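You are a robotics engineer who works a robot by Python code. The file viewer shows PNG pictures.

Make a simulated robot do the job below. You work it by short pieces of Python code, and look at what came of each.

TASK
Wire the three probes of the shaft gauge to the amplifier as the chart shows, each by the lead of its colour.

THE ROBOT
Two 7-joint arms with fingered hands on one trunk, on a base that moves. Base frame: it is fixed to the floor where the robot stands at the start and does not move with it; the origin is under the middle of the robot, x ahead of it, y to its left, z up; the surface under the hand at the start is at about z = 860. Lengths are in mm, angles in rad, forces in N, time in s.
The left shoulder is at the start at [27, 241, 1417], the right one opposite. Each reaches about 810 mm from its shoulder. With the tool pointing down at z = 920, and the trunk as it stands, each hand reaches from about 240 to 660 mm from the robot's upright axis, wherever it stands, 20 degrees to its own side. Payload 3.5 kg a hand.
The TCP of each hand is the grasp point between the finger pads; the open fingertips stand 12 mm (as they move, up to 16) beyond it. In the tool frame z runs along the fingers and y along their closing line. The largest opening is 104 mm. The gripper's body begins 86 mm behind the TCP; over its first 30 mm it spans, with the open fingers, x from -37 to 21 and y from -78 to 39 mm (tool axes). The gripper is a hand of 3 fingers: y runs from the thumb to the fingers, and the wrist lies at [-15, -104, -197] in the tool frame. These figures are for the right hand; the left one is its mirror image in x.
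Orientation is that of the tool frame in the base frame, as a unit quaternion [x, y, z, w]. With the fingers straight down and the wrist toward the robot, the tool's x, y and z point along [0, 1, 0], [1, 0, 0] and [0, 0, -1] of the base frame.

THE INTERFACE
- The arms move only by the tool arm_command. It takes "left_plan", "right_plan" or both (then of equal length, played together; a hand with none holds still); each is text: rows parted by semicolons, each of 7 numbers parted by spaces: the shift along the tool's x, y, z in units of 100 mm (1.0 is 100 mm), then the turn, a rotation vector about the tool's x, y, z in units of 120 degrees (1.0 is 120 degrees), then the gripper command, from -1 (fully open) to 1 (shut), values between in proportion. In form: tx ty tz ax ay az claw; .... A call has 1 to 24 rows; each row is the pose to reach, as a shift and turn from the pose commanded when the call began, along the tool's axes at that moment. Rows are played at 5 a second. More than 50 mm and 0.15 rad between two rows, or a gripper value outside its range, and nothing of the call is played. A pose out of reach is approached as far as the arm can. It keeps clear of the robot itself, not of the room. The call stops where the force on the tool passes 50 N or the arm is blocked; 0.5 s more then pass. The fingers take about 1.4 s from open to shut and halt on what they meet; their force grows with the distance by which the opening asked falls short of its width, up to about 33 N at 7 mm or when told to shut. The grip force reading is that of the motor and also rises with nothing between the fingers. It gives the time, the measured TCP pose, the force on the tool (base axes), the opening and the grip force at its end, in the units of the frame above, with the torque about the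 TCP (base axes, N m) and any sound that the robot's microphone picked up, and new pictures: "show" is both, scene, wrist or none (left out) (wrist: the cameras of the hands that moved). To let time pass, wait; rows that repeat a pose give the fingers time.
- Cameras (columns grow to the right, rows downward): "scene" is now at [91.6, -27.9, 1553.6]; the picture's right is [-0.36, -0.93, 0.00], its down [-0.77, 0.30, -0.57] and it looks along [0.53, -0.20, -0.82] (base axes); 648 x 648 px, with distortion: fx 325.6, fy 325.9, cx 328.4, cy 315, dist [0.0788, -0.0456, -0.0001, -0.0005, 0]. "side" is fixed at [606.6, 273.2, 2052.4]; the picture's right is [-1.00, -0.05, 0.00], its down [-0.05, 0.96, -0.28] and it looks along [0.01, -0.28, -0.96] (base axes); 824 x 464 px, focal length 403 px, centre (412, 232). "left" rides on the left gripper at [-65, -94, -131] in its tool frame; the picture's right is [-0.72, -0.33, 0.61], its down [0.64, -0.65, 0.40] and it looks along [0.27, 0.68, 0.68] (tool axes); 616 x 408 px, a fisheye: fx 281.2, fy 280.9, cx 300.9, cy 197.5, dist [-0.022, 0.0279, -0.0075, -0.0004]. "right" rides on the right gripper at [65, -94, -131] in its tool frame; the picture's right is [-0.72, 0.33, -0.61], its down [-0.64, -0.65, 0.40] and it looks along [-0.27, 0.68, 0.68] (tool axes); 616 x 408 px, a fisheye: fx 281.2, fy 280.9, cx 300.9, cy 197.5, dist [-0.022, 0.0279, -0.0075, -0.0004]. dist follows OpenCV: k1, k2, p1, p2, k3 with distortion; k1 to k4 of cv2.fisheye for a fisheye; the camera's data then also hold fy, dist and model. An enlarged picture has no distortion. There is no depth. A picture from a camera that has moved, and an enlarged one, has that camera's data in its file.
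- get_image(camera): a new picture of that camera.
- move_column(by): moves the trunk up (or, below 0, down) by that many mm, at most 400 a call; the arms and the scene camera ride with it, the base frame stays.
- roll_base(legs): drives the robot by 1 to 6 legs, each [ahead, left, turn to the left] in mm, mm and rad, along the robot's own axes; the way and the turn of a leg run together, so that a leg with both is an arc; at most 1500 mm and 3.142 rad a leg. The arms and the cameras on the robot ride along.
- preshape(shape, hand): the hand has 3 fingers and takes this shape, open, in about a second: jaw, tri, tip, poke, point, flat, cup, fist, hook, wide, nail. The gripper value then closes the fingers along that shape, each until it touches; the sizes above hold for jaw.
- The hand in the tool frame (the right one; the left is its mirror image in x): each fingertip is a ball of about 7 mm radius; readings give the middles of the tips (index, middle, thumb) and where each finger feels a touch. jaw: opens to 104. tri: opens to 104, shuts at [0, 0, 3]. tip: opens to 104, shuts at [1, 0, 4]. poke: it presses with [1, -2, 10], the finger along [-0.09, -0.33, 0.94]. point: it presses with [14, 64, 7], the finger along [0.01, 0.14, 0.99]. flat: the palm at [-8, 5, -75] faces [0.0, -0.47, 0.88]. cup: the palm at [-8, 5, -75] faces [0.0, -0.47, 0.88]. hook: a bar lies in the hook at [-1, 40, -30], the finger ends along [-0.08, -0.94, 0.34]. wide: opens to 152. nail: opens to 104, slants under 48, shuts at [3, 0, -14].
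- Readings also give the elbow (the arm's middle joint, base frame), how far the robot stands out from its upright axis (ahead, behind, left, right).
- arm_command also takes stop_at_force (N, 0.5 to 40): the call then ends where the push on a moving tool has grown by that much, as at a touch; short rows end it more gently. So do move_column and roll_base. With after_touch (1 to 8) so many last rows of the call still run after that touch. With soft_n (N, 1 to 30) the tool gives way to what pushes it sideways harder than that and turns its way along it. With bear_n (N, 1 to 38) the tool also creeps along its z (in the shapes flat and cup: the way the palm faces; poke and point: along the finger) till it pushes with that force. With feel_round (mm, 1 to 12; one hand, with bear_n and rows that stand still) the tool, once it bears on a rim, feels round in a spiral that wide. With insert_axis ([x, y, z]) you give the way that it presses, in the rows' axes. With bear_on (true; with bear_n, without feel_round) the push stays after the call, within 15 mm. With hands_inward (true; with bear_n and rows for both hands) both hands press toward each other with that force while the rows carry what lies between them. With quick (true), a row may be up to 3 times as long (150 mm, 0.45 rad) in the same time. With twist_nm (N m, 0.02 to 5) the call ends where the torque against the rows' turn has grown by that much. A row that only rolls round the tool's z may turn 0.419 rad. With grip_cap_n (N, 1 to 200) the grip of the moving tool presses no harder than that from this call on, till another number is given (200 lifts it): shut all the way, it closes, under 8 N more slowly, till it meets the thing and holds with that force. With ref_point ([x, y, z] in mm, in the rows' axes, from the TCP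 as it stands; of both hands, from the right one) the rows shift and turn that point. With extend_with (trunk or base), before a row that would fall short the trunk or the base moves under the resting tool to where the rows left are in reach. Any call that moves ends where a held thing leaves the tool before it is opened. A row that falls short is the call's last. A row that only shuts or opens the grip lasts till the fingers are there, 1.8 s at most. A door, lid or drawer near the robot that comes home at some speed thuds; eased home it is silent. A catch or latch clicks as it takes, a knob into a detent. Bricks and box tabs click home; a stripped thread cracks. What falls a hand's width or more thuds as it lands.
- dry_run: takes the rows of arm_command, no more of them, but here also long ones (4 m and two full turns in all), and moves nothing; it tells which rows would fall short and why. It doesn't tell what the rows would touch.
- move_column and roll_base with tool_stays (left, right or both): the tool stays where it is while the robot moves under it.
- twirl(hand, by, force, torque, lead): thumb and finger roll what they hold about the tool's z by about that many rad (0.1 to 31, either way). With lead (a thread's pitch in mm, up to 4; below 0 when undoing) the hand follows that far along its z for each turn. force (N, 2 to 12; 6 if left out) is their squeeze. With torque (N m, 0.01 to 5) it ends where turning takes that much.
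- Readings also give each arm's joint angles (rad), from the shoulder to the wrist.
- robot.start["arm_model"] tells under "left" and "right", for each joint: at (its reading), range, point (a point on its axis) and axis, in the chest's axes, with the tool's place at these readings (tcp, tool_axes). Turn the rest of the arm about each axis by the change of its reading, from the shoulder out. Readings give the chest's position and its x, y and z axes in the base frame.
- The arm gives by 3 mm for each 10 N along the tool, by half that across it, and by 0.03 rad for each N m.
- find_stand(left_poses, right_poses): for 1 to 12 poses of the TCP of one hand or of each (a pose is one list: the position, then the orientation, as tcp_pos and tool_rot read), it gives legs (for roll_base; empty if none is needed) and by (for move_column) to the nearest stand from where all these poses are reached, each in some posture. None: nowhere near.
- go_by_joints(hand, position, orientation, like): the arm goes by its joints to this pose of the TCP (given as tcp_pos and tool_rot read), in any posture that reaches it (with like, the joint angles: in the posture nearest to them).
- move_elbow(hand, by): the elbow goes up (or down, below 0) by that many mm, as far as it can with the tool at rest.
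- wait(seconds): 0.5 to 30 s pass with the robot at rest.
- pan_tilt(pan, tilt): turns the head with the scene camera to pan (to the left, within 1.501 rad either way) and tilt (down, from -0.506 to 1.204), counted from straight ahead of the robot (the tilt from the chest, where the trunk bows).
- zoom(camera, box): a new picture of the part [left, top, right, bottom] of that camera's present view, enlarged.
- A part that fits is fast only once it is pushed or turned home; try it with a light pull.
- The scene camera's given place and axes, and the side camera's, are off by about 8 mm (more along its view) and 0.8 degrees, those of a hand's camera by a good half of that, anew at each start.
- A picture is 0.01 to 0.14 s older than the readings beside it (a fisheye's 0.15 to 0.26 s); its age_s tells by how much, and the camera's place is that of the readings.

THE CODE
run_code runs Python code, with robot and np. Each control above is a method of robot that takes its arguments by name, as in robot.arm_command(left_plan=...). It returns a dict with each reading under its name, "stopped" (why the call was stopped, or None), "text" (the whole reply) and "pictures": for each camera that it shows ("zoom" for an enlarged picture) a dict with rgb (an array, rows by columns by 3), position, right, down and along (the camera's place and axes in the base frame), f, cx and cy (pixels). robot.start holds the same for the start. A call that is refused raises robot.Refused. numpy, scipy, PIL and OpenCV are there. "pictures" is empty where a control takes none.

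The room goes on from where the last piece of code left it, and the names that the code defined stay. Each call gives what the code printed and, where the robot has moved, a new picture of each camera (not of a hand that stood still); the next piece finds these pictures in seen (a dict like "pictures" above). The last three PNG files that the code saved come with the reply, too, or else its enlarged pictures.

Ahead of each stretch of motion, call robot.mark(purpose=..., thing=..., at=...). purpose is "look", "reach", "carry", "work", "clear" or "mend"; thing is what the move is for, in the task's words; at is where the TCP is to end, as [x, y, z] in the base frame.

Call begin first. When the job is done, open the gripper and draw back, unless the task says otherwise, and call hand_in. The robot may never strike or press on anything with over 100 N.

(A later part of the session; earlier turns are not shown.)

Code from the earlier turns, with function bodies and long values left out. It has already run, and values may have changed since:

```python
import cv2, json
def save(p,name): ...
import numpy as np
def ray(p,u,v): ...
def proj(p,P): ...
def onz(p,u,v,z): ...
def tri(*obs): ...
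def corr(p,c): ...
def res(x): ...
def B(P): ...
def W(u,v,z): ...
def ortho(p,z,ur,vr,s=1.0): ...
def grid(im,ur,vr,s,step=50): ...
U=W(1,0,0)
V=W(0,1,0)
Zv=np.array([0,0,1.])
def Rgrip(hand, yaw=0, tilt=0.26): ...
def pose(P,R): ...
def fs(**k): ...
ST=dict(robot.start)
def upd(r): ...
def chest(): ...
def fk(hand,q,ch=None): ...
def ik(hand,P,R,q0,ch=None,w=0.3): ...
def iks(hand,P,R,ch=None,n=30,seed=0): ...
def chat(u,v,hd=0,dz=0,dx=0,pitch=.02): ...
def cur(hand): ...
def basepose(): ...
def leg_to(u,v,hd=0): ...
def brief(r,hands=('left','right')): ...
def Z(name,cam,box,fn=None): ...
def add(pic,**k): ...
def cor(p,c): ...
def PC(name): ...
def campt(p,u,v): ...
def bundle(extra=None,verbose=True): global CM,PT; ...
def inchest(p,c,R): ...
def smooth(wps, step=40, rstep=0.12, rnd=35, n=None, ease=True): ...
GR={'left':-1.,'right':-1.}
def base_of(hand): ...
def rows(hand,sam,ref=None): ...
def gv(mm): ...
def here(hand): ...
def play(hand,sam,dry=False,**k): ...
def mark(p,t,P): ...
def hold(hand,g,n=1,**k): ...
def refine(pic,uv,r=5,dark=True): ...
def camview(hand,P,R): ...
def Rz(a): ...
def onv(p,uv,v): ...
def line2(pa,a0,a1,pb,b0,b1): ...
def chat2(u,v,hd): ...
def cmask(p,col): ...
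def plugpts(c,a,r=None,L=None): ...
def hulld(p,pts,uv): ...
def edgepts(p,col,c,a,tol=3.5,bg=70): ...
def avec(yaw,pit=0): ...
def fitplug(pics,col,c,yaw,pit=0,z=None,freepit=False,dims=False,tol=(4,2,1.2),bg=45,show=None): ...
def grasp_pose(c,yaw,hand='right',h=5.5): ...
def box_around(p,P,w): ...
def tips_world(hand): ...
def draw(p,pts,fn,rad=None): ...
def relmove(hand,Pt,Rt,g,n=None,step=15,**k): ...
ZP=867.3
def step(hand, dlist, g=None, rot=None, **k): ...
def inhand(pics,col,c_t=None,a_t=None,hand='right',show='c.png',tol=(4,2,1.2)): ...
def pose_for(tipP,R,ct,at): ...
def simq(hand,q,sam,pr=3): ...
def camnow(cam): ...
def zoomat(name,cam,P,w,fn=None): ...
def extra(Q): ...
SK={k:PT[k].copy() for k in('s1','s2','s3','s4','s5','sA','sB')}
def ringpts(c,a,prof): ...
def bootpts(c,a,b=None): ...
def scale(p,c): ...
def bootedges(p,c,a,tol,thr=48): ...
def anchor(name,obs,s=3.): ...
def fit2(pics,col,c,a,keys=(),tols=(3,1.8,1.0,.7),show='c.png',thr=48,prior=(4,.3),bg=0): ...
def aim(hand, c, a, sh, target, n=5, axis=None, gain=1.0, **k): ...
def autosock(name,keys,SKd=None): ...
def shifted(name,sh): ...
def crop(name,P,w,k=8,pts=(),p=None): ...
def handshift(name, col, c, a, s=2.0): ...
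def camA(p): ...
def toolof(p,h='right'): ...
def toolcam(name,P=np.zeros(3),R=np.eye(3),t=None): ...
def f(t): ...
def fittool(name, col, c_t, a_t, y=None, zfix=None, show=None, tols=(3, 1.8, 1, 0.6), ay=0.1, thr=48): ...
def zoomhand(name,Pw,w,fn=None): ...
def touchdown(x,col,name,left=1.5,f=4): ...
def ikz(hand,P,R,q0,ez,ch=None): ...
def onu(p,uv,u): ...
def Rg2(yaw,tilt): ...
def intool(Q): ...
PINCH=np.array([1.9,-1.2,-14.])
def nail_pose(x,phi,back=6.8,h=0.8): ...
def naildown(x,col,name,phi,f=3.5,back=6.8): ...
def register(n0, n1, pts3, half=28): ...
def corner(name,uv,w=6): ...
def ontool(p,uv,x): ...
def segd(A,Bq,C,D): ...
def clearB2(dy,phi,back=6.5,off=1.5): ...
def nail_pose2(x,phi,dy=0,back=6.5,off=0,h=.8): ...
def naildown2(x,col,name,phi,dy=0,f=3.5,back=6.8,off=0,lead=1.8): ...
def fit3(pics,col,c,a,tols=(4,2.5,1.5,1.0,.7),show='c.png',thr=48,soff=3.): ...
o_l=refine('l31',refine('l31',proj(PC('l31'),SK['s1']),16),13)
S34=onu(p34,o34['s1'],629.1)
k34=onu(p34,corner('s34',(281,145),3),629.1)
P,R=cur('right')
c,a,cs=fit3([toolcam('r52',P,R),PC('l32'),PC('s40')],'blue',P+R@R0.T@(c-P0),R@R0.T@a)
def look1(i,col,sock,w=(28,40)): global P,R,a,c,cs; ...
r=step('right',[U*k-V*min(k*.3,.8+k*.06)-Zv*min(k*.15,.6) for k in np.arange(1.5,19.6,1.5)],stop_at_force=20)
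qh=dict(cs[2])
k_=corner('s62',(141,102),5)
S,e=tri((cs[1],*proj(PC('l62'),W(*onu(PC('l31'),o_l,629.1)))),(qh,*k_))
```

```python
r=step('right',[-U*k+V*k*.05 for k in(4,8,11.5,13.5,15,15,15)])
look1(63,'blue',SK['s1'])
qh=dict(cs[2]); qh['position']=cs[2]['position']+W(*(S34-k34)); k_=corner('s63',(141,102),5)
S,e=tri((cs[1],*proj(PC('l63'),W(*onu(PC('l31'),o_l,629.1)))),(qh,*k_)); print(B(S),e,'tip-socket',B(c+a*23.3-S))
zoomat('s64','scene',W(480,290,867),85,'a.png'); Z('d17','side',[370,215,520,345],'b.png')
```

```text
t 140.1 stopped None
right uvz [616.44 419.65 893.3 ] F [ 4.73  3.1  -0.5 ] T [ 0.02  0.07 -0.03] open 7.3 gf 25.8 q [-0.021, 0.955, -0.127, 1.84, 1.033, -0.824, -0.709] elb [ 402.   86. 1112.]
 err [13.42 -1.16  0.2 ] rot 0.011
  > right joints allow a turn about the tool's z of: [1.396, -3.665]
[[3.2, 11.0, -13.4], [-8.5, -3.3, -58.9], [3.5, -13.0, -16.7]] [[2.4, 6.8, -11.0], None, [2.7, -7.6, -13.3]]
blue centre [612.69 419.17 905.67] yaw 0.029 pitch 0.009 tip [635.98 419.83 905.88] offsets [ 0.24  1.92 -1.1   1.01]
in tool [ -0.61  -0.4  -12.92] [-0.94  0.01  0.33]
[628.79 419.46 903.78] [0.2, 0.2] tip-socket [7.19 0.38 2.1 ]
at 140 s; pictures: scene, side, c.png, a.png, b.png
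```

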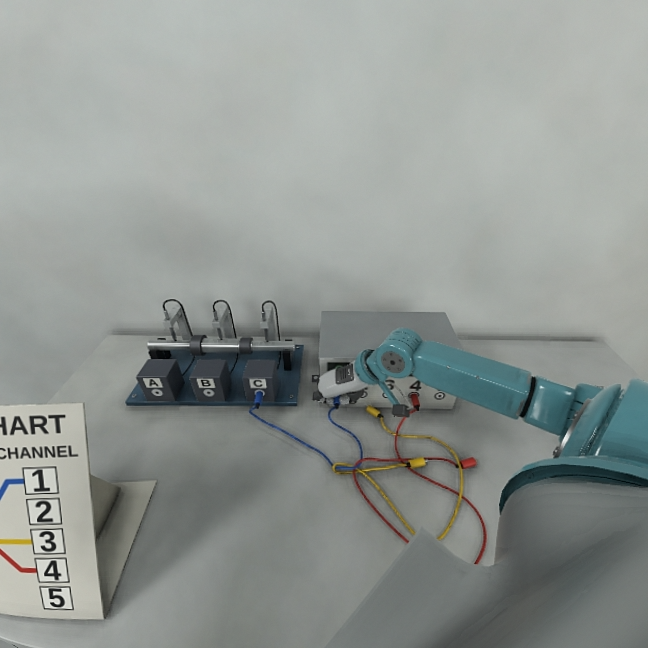

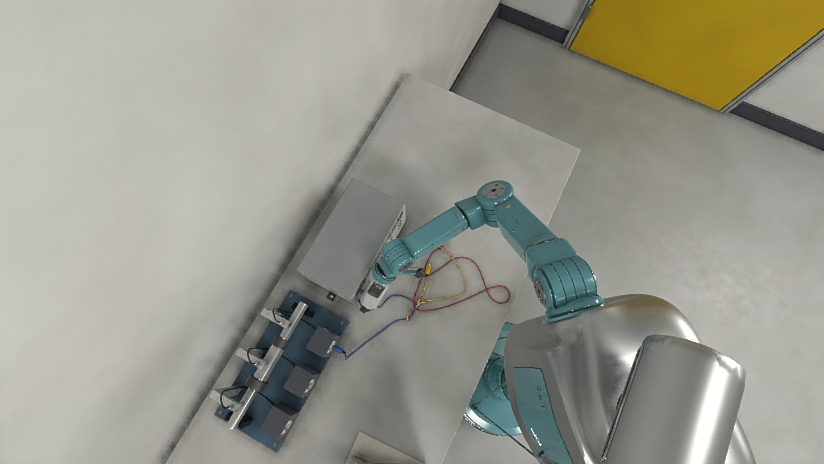

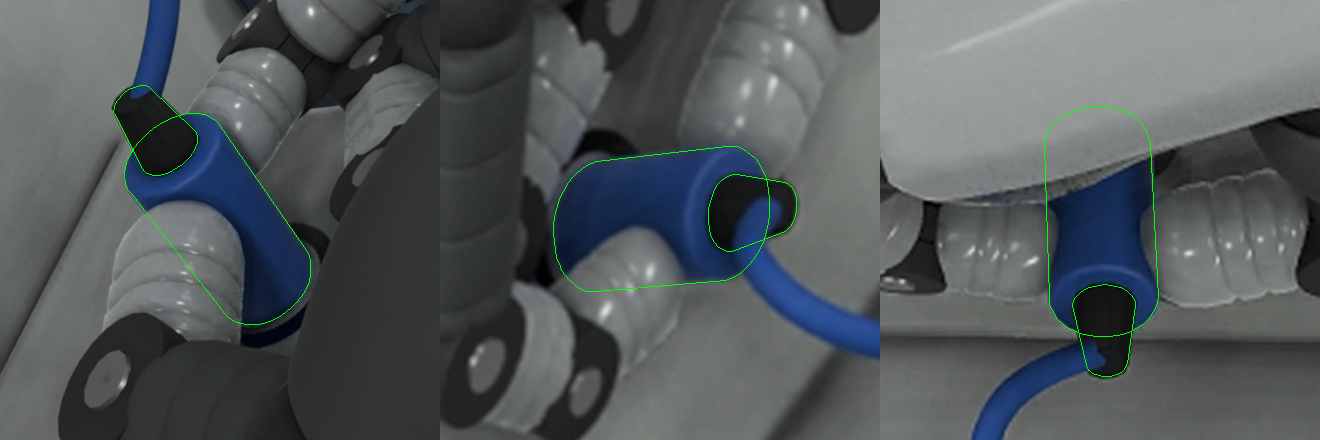

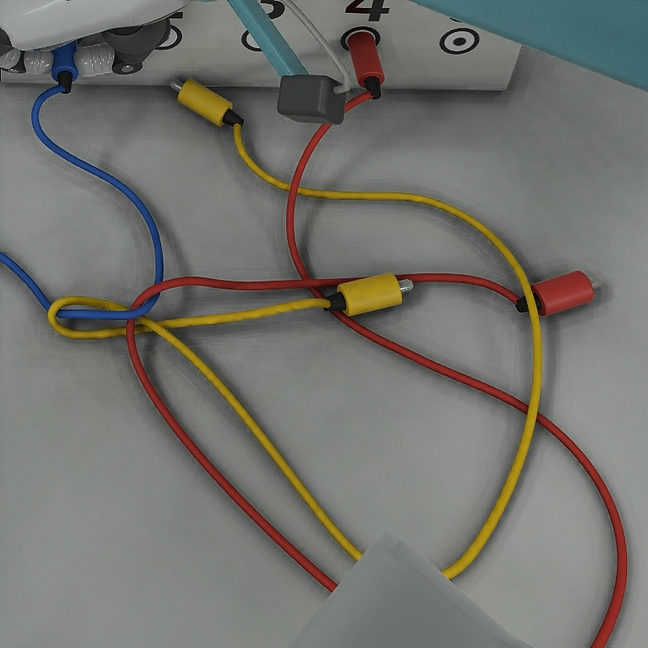

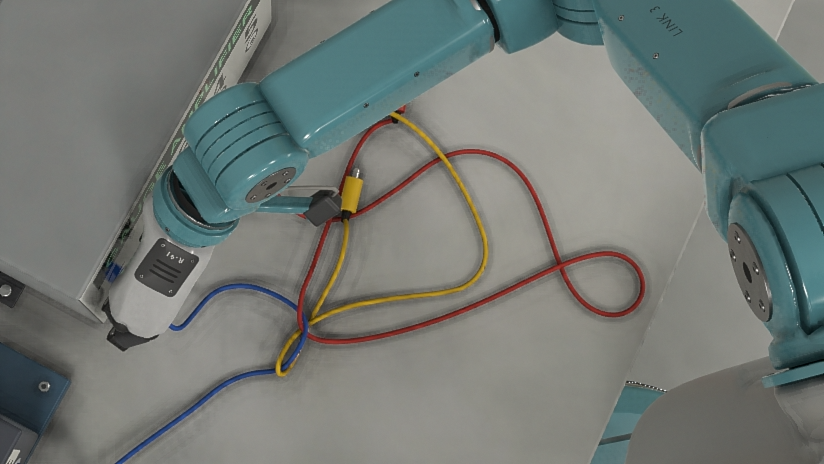

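```python
P,R=cur('right')
pr=zoomhand('r64',W(595,322,866),65,'a.png'); ps=zoomat('s65','scene',W(585,320,866),28,'b.png'); ps=PC('s65'); zoomat('l64','left',W(590,322,866),22,'c.png'); pl=PC('l64')
for p_ in(pr,ps,pl): xY1=fitplug([p_],'yellow',W(613,335,ZP),.85,z=ZP,tol=(7,4,2,1.2))
```

```text
yellow uvz [612.55 338.15 867.31] yaw 0.916 pit 0.0 r,L [ 7.34 28.6 ] n [242] rms 0.09
yellow uvz [613.83 336.38 867.3 ] yaw 0.915 pit 0.0 r,L [ 7.33 28.6 ] n [178] rms 0.07
yellow uvz [616.33 333.4  867.3 ] yaw 0.931 pit 0.0 r,L [ 7.33 28.6 ] n [117] rms 0.09
at 140 s; pictures: a.png, b.png, c.png
```

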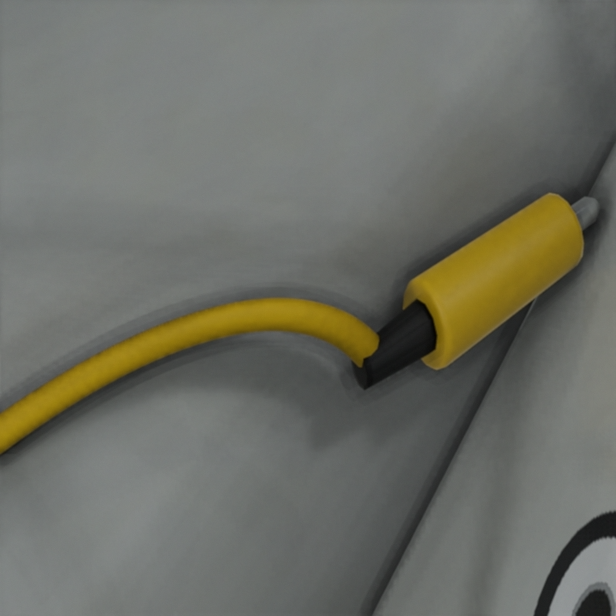

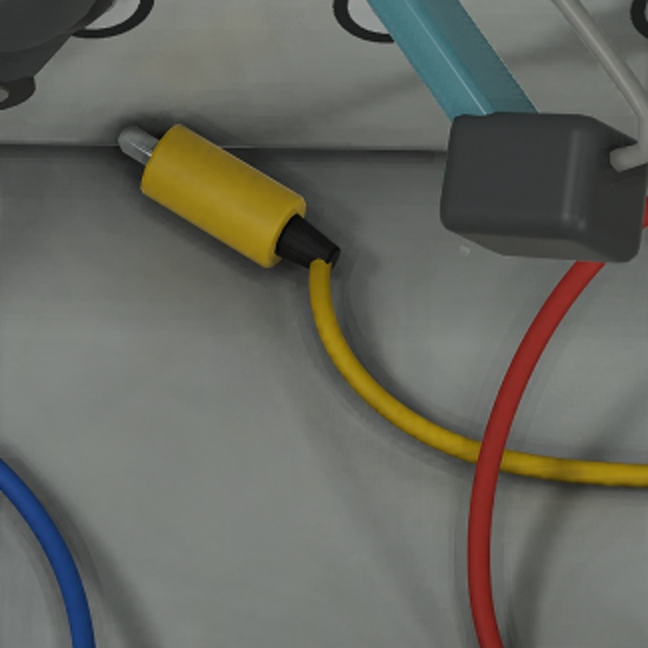

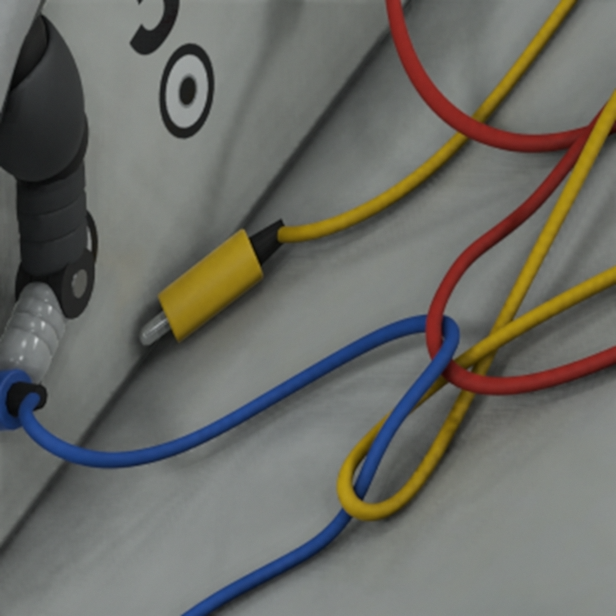

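```python
def cmask(p,col):
    im=np.asarray(p['rgb']).astype(float); r_,g_,b_=im[...,0],im[...,1],im[...,2]
    return {'yellow':(r_>b_*1.9)&(g_>b_*1.6)&(g_>r_*.65)&(r_>50),'red':(r_>g_*1.7)&(r_>b_*1.7)&(r_>45),'blue':(b_>r_*1.6)&(b_>g_*1.25)&(b_>45)}[col]
def dtmap(p,col): return cv2.distanceTransform(cmask(p,col).astype(np.uint8),cv2.DIST_L2,5)
def trace(p1,uvs,p2,col,zr=(860,910)):
    D1,D2=dtmap(p1,col),dtmap(p2,col); out=[]
    for u_,v_ in uvs:
        w=D1[v_-8:v_+9,u_-8:u_+9]-.12*np.hypot(*np.mgrid[-8:9,-8:9]); j,i=np.unravel_index(w.argmax(),w.shape); u_,v_=u_+i-8,v_+j-8
        zs=np.arange(*zr,.25); X=np.array([onz(p1,u_,v_,z) for z in zs]); q=proj(p2,X).astype(np.float32)
        d=cv2.remap(D2,q[None,:,0],q[None,:,1],cv2.INTER_LINEAR)[0]; k=d.argmax(); out.append(X[k]); print(col,(u_,v_),B(X[k]).round(1),round(float(d[k]),1))
    return np.array(out)
Yc=W(613.8,336.4,ZP)
def onplug(p,col,X,yaw):
    x=fitplug([p],col,X,yaw,z=X[2],tol=(7,4,2,1.2)); return dict(p,position=p['position']+(X-x[:3]))
pr_,pl_=onplug(pr,'yellow',Yc,.915),onplug(pl,'yellow',Yc,.915)
cy=trace(ps,[(319,275),(322,305),(332,340),(355,378),(390,410),(440,440),(540,467)],pr_,'yellow',(858,875))
cr=trace(ps,[(580,275),(545,320),(515,375),(495,440),(482,510),(480,580)],pl_,'red')
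```

```text
Traceback (most recent call last):
  File "code122", line 15, in <module>
    pr_,pl_=onplug(pr,'yellow',Yc,.915),onplug(pl,'yellow',Yc,.915)
            ~~~~~~^^^^^^^^^^^^^^^^^^^^^
  File "code122", line 14, in onplug
    x=fitplug([p],col,X,yaw,z=X[2],tol=(7,4,2,1.2)); return dict(p,position=p['position']+(X-x[:3]))
  File "code26", line 42, in fitplug
    E=[edgepts(p,col,x[:3],avec(x[3],x[4]),tl,bg) for p in pics]
       ~~~~~~~^^^^^^^^^^^^^^^^^^^^^^^^^^^^^^^^^^^
  File "code26", line 30, in edgepts
    m=cmask(p,col); cs,_=cv2.findContours(m,cv2.RETR_LIST,cv2.CHAIN_APPROX_NONE); uv=np.vstack([x[:,0] for x in cs]).astype(float)
                         ~~~~~~~~~~~~~~~~^^^^^^^^^^^^^^^^^^^^^^^^^^^^^^^^^^^^^^^
cv2.error: OpenCV(4.12.0) :-1: error: (-5:Bad argument) in function 'findContours'
> Overload resolution failed:
>  - image data type = bool is not supported
>  - Expected Ptr<cv::UMat> for argument 'image'
at 140 s; pictures: none, as the robot has not moved
```

```python
def cmask(p,col):
    im=np.asarray(p['rgb']).astype(np.uint8); h=cv2.cvtColor(im,cv2.COLOR_RGB2HSV).astype(int)
    H,Sa,Va=h[...,0],h[...,1],h[...,2]
    m={'red':((H<9)|(H>170))&(Sa>95),'yellow':(H>17)&(H<32)&(Sa>120),'blue':(H>102)&(H<122)&(Sa>105)}[col]
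    return (m&(Va>35)).astype(np.uint8)
pr_,pl_=onplug(pr,'yellow',Yc,.915),onplug(pl,'yellow',Yc,.915)
cy=trace(ps,[(319,275),(322,305),(332,340),(355,378),(390,410),(440,440),(540,467)],pr_,'yellow',(858,875))
cr=trace(ps,[(580,275),(545,320),(515,375),(495,440),(482,510),(480,580)],pl_,'red')
```

```text
yellow uvz [612.55 338.15 867.31] yaw 0.916 pit 0.0 r,L [ 7.34 28.6 ] n [242] rms 0.09
yellow uvz [616.33 333.4  867.3 ] yaw 0.931 pit 0.0 r,L [ 7.33 28.6 ] n [117] rms 0.09
yellow (np.int64(319), np.int64(275)) [596.8 319.8 866.2] 17.1
yellow (np.int64(321), np.int64(304)) [590.4 320.2 866.2] 17.3
yellow (np.int64(333), np.int64(340)) [582.4 319.  866.5] 17.0
yellow (np.int64(357), np.int64(376)) [574.7 315.5 866.5] 15.9
yellow (np.int64(391), np.int64(409)) [568.7 310.  865.2] 15.3
yellow (np.int64(441), np.int64(439)) [563.4 301.5 864.2] 16.4
yellow (np.int64(542), np.int64(467)) [562.3 282.6 858. ] 0.0
red (np.int64(580), np.int64(274)) [576.8 278.4 894.2] 8.0
red (np.int64(546), np.int64(321)) [570.3 284.9 889.5] 8.3
red (np.int64(517), np.int64(376)) [562.5 290.6 884.2] 8.7
red (np.int64(494), np.int64(441)) [552.8 295.5 879. ] 9.0
red (np.int64(481), np.int64(506)) [542.7 298.8 874.8] 8.4
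red (np.int64(479), np.int64(580)) [531.3 300.3 870.2] 9.1
at 140 s; pictures: none, as the robot has not moved
```

```python
redc=np.vstack([W(593,250,903.5),W(586,264,900),cr,W(515,298,866)])
def dens(L,n=6): return np.vstack([np.linspace(L[i],L[i+1],n,endpoint=False) for i in range(len(L)-1)]+[L[-1:]])
redc=dens(redc)
def handballs(op):
    k=(op-10)/15.; T=lambda *v:np.array(v,float)
    th_=[(T(2.5,-13.5-7.5*k,-15),7),(T(3,-32-7*k,-25),9),(T(3,-41-5*k,-56),13),(T(0,-45,-85),22)]
    ix=[(T(3,11+9*k,-14),7),(T(4,27.5+7*k,-17.5),8.5),(T(4,43+5*k,-34),9),(T(4,31,-75),9.5)]
    md=[(T(-9,-3,-55+8*k),7),(T(-9.5,-3,-42+10*k),8.5),(T(-9.6,23,-33),8.5),(T(-10,34,-77),9.5)]
    out=[]
    for ch in(th_,ix,md):
        for (p0,r0),(p1,r1) in zip(ch,ch[1:]): out+=[np.r_[p0+(p1-p0)*t,r0+(r1-r0)*t] for t in np.linspace(0,1,5)]
    return np.array(out)
BODY=np.array([[x_,y_,z_] for z_,xs,ys in((-86,(-28,),(-60,39)),(-116,(-37,),(-78,39)),(-150,(-45,),(-110,-20))) for x_ in xs for y_ in ys],float)
def clear(Pg,Rg,op,cords=(),plugs=()):
    H=handballs(op); X=Pg+H[:,:3]@Rg.T; o={}
    for nm,C in cords: o[nm]=(np.linalg.norm(X[:,None]-C[None],axis=2)-H[:,3:]-2.3).min()
    for nm,c_,a_ in plugs:
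        C=c_+np.linspace(-18,10,8)[:,None]*a_; o[nm]=(np.linalg.norm(X[:,None]-C[None],axis=2)-H[:,3:]-np.r_[4,5,[7.3]*6]).min()
    Y=np.array([B(x_) for x_ in X]); Bd=np.array([B(x_) for x_ in Pg+BODY@Rg.T])
    e=[np.interp(1007,Bd[j::2,2],Bd[j::2,0]) for j in(0,1)]
    o['amp']=min((629-Y[:,0]-H[:,3]).min(),629-max(e+list(Bd[Bd[:,2]<1007,0]))); o['table']=(Y[:,2]-H[:,3]).min()-860
    return {k:round(float(v),1) for k,v in o.items()}
for u_ in(587,591):
  for yaw in(.15,.3,.45):
    for phi in(.2,.3,.4):
        Rg=Rgrip('right',yaw,phi); Pg=W(u_,320,868)-Rg@PINCH
        print(u_,yaw,phi,clear(Pg,Rg,17,[('red',redc)],[('R1',W(615.6,250,903.5),U),('Y1',Yc,avec(.915))]))
```

```text
587 0.15 0.2 {'red': -5.0, 'R1': 13.3, 'Y1': 11.1, 'amp': 7.6, 'table': 0.8}
587 0.15 0.3 {'red': -7.5, 'R1': 14.7, 'Y1': 11.1, 'amp': 21.5, 'table': 0.7}
587 0.15 0.4 {'red': -9.8, 'R1': 16.4, 'Y1': 11.0, 'amp': 31.8, 'table': 0.6}
587 0.3 0.2 {'red': -0.8, 'R1': 10.7, 'Y1': 10.2, 'amp': -7.2, 'table': 0.8}
587 0.3 0.3 {'red': -3.9, 'R1': 10.8, 'Y1': 10.2, 'amp': 6.4, 'table': 0.7}
587 0.3 0.4 {'red': -7.2, 'R1': 11.2, 'Y1': 10.3, 'amp': 19.7, 'table': 0.6}
587 0.45 0.2 {'red': 4.3, 'R1': 8.9, 'Y1': 8.4, 'amp': -20.8, 'table': 0.8}
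587 0.45 0.3 {'red': 0.5, 'R1': 8.3, 'Y1': 8.4, 'amp': -7.9, 'table': 0.7}
587 0.45 0.4 {'red': -3.3, 'R1': 7.7, 'Y1': 8.5, 'amp': 4.6, 'table': 0.6}
591 0.15 0.2 {'red': -2.4, 'R1': 11.8, 'Y1': 7.3, 'amp': 3.6, 'table': 0.8}
591 0.15 0.3 {'red': -5.4, 'R1': 12.6, 'Y1': 7.3, 'amp': 17.5, 'table': 0.7}
591 0.15 0.4 {'red': -8.1, 'R1': 13.9, 'Y1': 7.2, 'amp': 27.8, 'table': 0.6}
591 0.3 0.2 {'red': 2.3, 'R1': 9.0, 'Y1': 8.2, 'amp': -11.2, 'table': 0.8}
591 0.3 0.3 {'red': -1.1, 'R1': 9.3, 'Y1': 8.3, 'amp': 2.4, 'table': 0.7}
591 0.3 0.4 {'red': -4.5, 'R1': 9.2, 'Y1': 8.3, 'amp': 15.7, 'table': 0.6}
591 0.45 0.2 {'red': 7.0, 'R1': 8.0, 'Y1': 6.7, 'amp': -24.8, 'table': 0.8}
591 0.45 0.3 {'red': 3.0, 'R1': 6.7, 'Y1': 6.8, 'amp': -11.9, 'table': 0.7}
591 0.45 0.4 {'red': -1.1, 'R1': 6.1, 'Y1': 6.8, 'amp': 0.6, 'table': 0.6}
at 140 s; pictures: none, as the robot has not moved
```

```python
P,R=cur('right'); g=gv(24); d0=U*2+V*1.2
Rg=Rgrip('right',.27,.3); Pg=W(589.5,320.5,868)-Rg@PINCH
mark('clear','blue lead plug in channel 1',P-U*8+Zv*24)
r=play('right',[(P+d0,R,g),(P+d0,R,g),(P+d0-U*2+Zv*8,R,g),(P-U*8+Zv*24,R,g)])
P,R=cur('right'); g2=gv(18)
Ph=Pg+Zv*22+V*3-U*2
sam=smooth([(P,R,g),(P-U*24+Zv*2-V*25,R,g),(Ph+Zv*22+V*8-U*4,Rg,g2),(Ph,Rg,g2)],step=24,rstep=.09,rnd=15)
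mark('reach','cord of the yellow lead, behind its plug',Pg)
print(len(sam)); simq('right',np.array(ST['right_joint angles']),sam)
r=play('right',sam,stop_at_force=6)
P,R=cur('right'); print(ST['right_fingertips'])
pr=zoomhand('r66',W(595,322,866),60,'a.png'); zoomat('s66','scene',W(600,350,880),40,'b.png'); zoomat('l66','left',W(600,370,880),30,'c.png')
```

```text
t 141.4 stopped None
right uvz [604.99 418.15 918.5 ] F [0.76 0.02 0.1 ] T [ 0.    0.   -0.02] open 25.0 gf 0.0 q [-0.052, 0.995, -0.084, 1.93, 1.028, -0.864, -0.634] elb [ 406.   76. 1124.]
 err [-3.45 -1.49  1.2 ] rot 0.004
  > right joints allow a turn about the tool's z of: [1.396, -3.665]
8
    [599. 412. 919.] [-0.1   1.01 -0.05  1.96  1.03 -0.85 -0.62] 0.0 [ 403.   69. 1126.]
    [585. 367. 911.] [-0.37  1.08  0.15  1.96  1.29 -0.77 -0.91] 0.0 [ 386.   36. 1153.]
    [592. 328. 883.] [-0.4   1.03  0.2   1.77  1.57 -0.85 -1.37] 0.0 [ 376.   34. 1145.]
    [593. 326. 877.] [-0.39  1.03  0.19  1.76  1.57 -0.85 -1.39] 0.0 [ 375.   35. 1142.]
t 146.5 stopped None
right uvz [592.78 326.54 875.2 ] F [0.1  0.27 0.3 ] T [-0.03 -0.01  0.01] open 17.2 gf 0.1 q [-0.419, 1.079, 0.152, 1.754, 1.625, -0.778, -1.405] elb [ 383.   31. 1153.]
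 err [-0.14  0.29 -1.99] rot 0.007
  > right joints allow a turn about the tool's z of: [1.571, -2.793]
[[3.5, 16.6, -13.5], [-8.2, -4.7, -46.4], [2.8, -16.8, -14.3]]
at 146 s; pictures: scene, right, side, a.png, b.png, c.png
```

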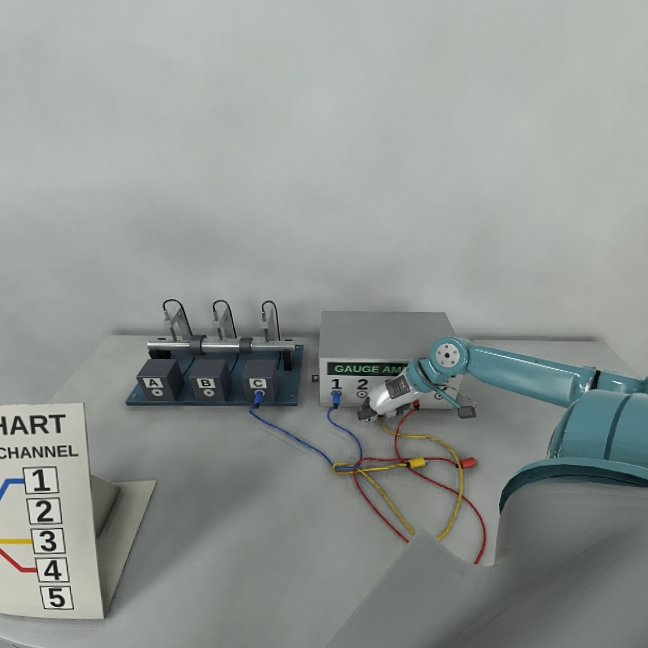

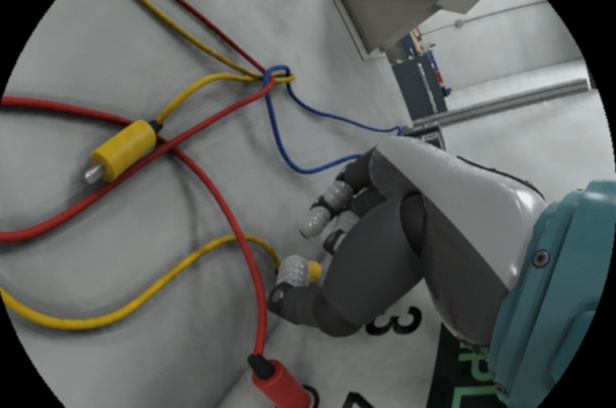

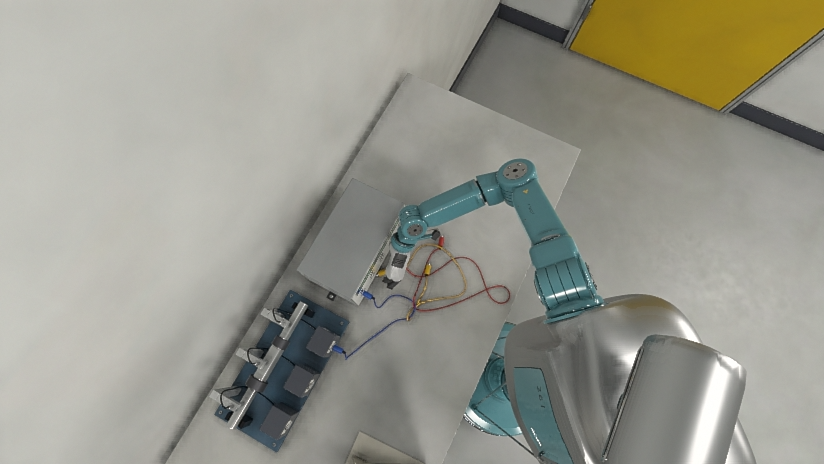

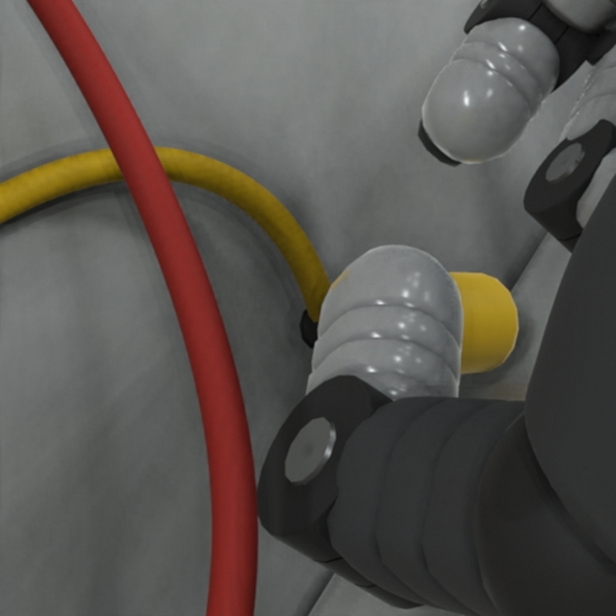

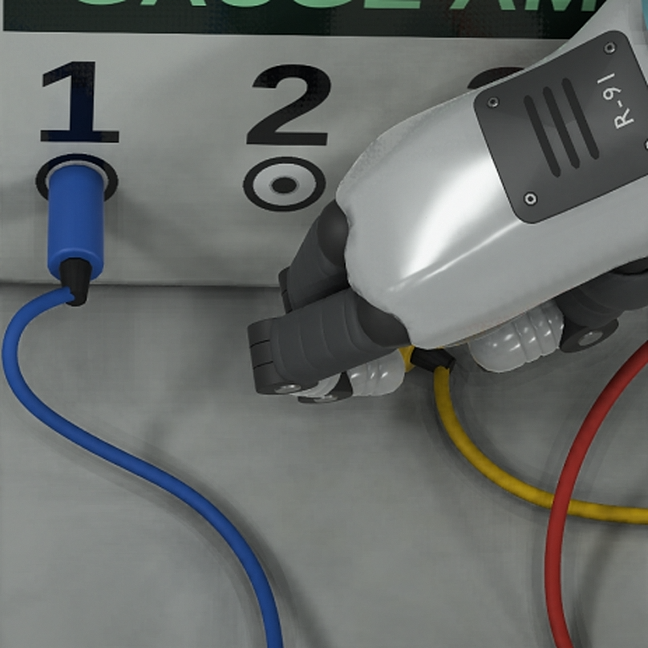

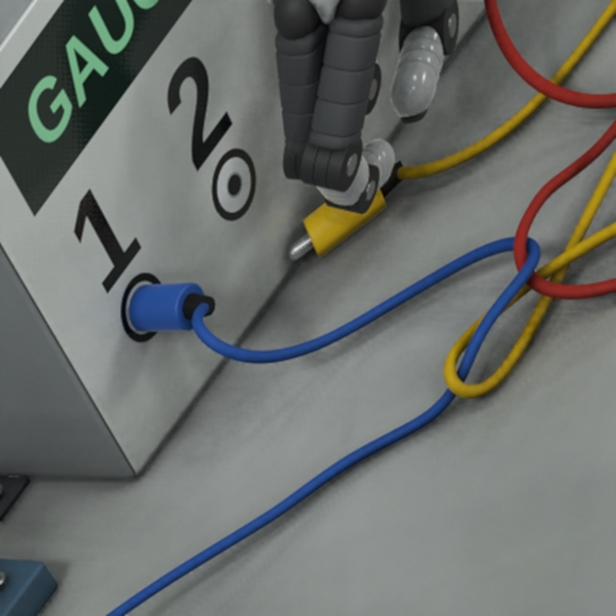

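```python
for uv in((318,305),(306,270),(285,228),(250,190)): print(B(onz(pr,*uv,866.3)))
X=onz(pr,303,262,866.3); print(B(X),[B(t) for t in tips_world('right')])
X=(X+W(589.5,320.2,866.3))/2; Pg=X*[1,1,0]+Zv*868-Rg@PINCH; d=Pg-P; dh=d-Zv*d[2]; g=GR['right']
sam=[(P+dh*min(1,k*1.8)+Zv*d[2]*k,Rg,g) for k in(.35,.7,1.)]+[(Pg-Zv*k,Rg,g) for k in(1.2,2.4,3.6,4.8,6)]
r=play('right',sam,stop_at_force=3.5); print(r['right_fingertips'],r.get('right_touch'))
P,R=cur('right'); Z('r67','right',[225,175,385,335],'a.png'); print([B(t) for t in tips_world('right')])
zoomat('s67','scene',W(590,310,875),30,'b.png')
```

```text
[595.86 320.25 866.3 ]
[590.86 321.16 866.3 ]
[584.16 321.19 866.3 ]
[576.54 318.72 866.3 ]
[589.69 321.33 866.3 ] [array([581.22, 340.52, 887.08]), array([588.14, 320.21, 921.9 ]), array([590.55, 308.44, 887.93])]
t 148.5 stopped stopped in row 6 (right hand): the force on the tool changed by as much as was asked; the commanded pose now lies on the row's line, as far along as the tool got
right uvz [595.82 323.33 854.4 ] F [ 0.53 -0.19  1.2 ] T [ 0.02  0.02 -0.02] open 17.3 gf 0.1 q [-0.353, 1.047, 0.086, 1.684, 1.625, -0.787, -1.456] elb [ 383.   40. 1145.]
 err [ 0.81 -0.18  5.21] rot 0.004
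  > right joints allow a turn about the tool's z of: [1.571, -3.491]
  > stopped in row 6 (right hand): the force on the tool changed by as much as was asked; the commanded pose now lies on the row's line, as far along as the tool got
[[3.5, 16.6, -13.5], [-8.2, -4.7, -46.4], [2.8, -16.8, -14.3]] [[5.5, 12.2, -6.5], None, None]
[array([584.35, 337.38, 866.27]), array([591.58, 317.34, 901.18]), array([593.72, 305.32, 867.29])]
at 148 s; pictures: scene, right, side, a.png, b.png
```

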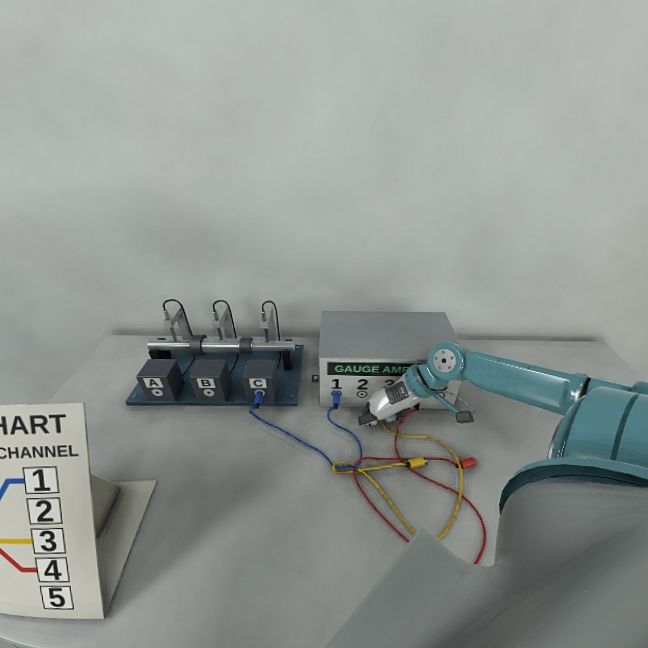

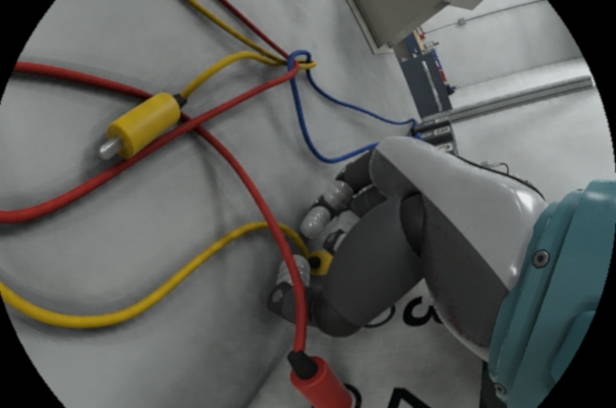

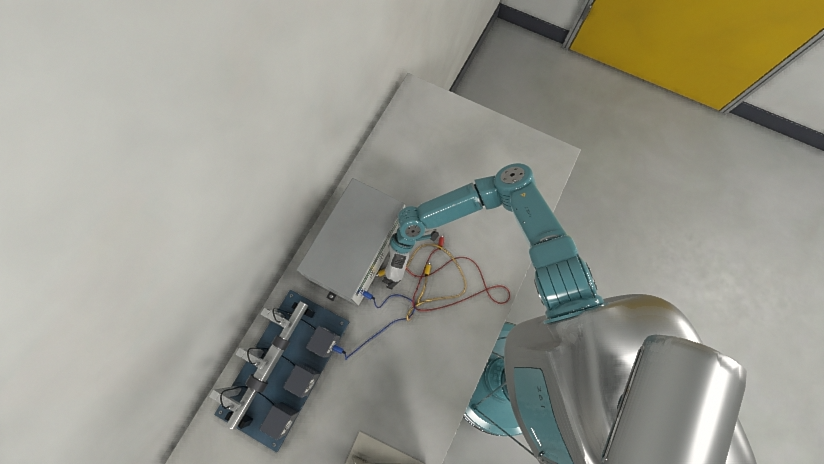

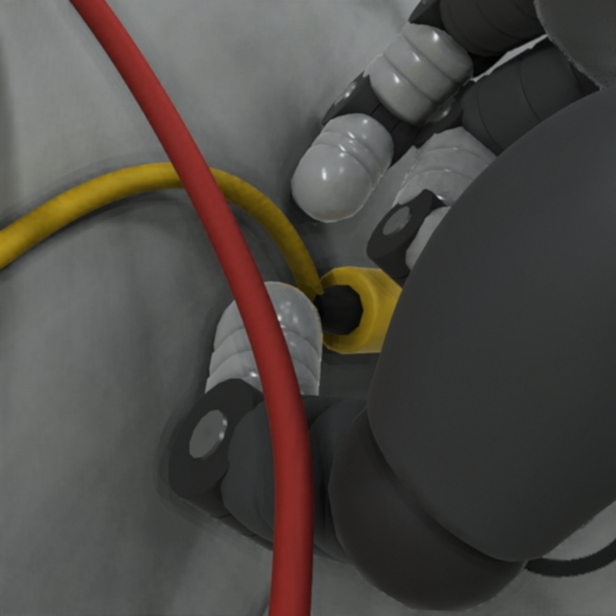

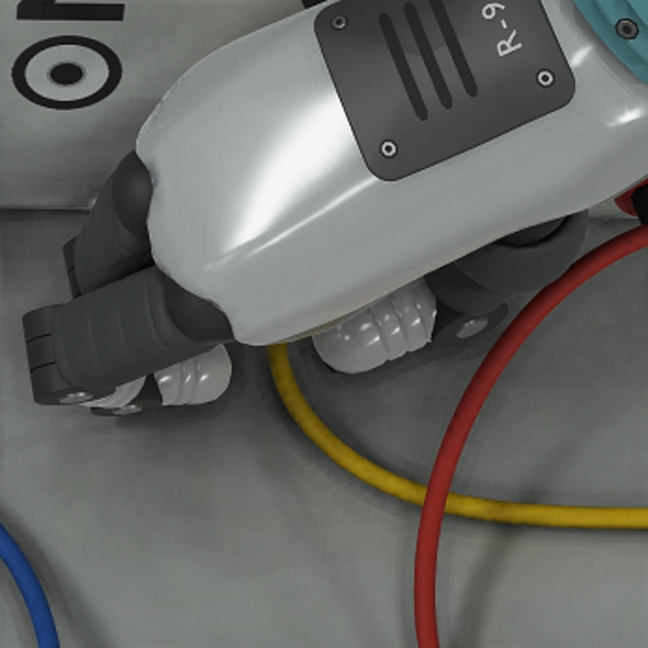

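```python
r=step('right',[-V*.5,-V*1,-V*1,-V*1],g=1,grip_cap_n=5,bear_n=2); print(r['right_fingertips'],r.get('right_touch'))
P,R=cur('right'); Z('r68','right',[225,175,385,335],'a.png'); print([B(t) for t in tips_world('right')])
zoomat('s68','scene',W(590,310,875),30,'b.png')
```

```text
t 150.6 stopped None
right uvz [596.18 321.4  855.6 ] F [ 0.04 -0.09  2.7 ] T [ 0.03  0.03 -0.01] open 0.0 gf 5.1 q [-0.361, 1.049, 0.094, 1.684, 1.63, -0.789, -1.459] elb [ 381.   37. 1146.]
 err [ 0.35 -0.93  1.2 ] rot 0.004
  > right joints allow a turn about the tool's z of: [1.571, -3.491]
[[4.5, 3.9, -12.9], [-8.4, -2.8, -55.1], [3.3, -8.6, -14.1]] [[7.2, 8.3, -5.8], None, None]
[array([587.35, 323.06, 866.61]), array([589.11, 316.72, 910.76]), array([591.42, 311.21, 868.15])]
at 151 s; pictures: scene, right, side, a.png, b.png
```

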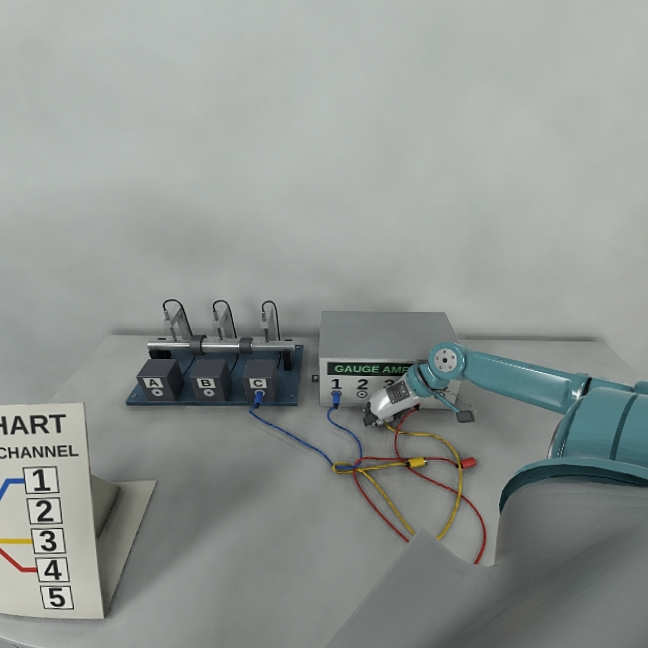

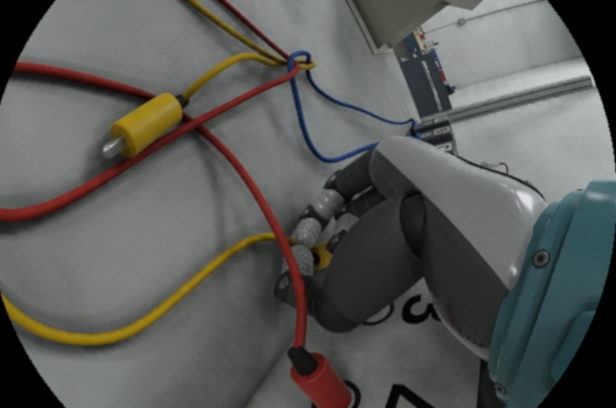

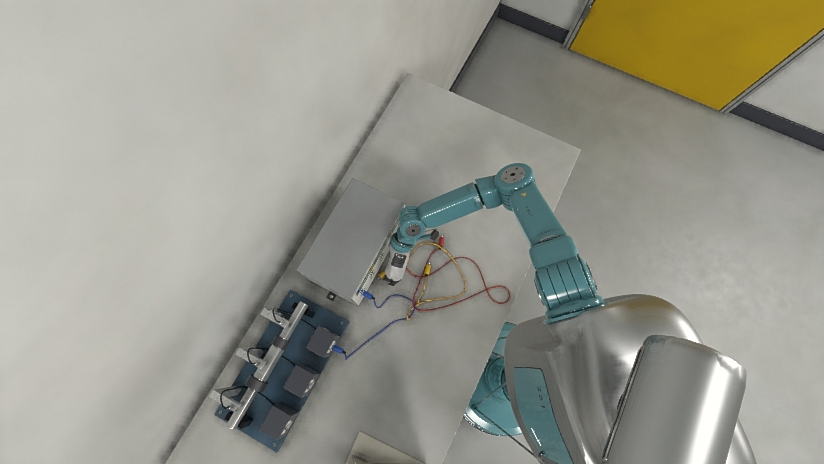

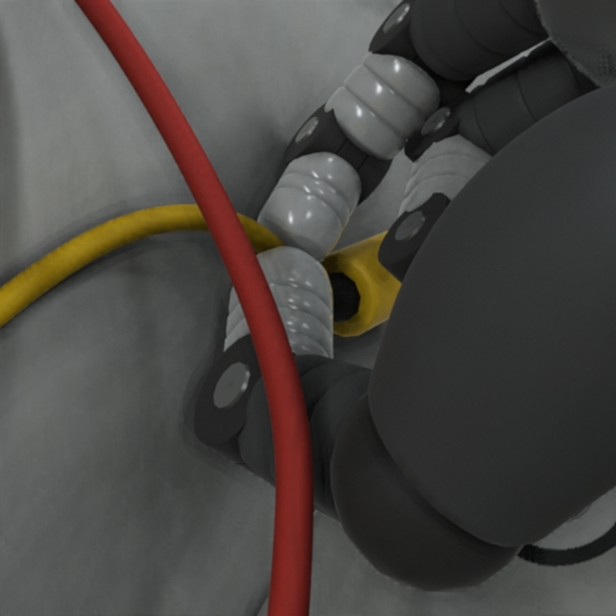

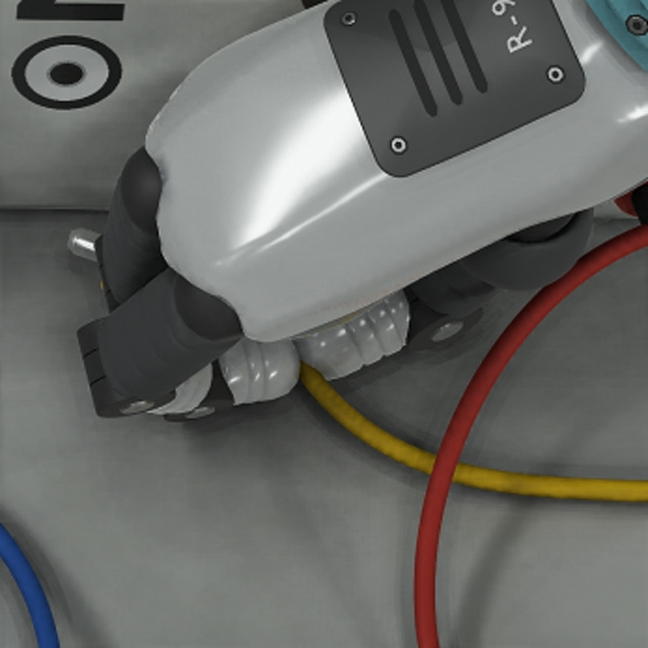

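```python
P,R=cur('right'); Rn=Rgrip('right',.05,.3); Xp=P+R@PINCH
wp=[(Xp,R,1),(Xp-U*12+V*14,R,1),(Xp-U*30+V*25,Rn,1),(Xp-U*50+V*28,Rn,1)]
sam=[(x_-R_@PINCH,R_,g_) for x_,R_,g_ in smooth(wp,step=9,rstep=.06,rnd=8)]
mark('carry','yellow plug, drawn away from the amplifier by its cord',sam[-1][0])
print(len(sam)); r=play('right',sam,bear_n=1.5); print(r['right_fingertips'],r.get('right_touch'))
P,R=cur('right'); Z('r69','right',[225,175,385,335],'a.png'); zoomat('s69','scene',W(565,335,875),35,'b.png'); zoomat('l69','left',W(565,335,875),26,'c.png')
```

```text
10
t 152.9 stopped None
right uvz [548.22 349.08 856.1 ] F [ 2.05 -0.14  6.  ] T [0.04 0.07 0.01] open 0.0 gf 5.2 q [-0.496, 0.976, 0.103, 1.963, 1.127, -0.644, -0.845] elb [ 352.   27. 1133.]
 err [1.55 0.87 0.47] rot 0.008
  > right joints allow a turn about the tool's z of: [1.047, -4.014]
[[4.9, 3.4, -13.7], [-7.1, -1.6, -56.6], [3.3, -8.6, -14.1]] [[7.9, 7.1, -6.4], None, [8.7, -4.7, -6.7]]
at 153 s; pictures: scene, right, side, a.png, b.png, c.png
```

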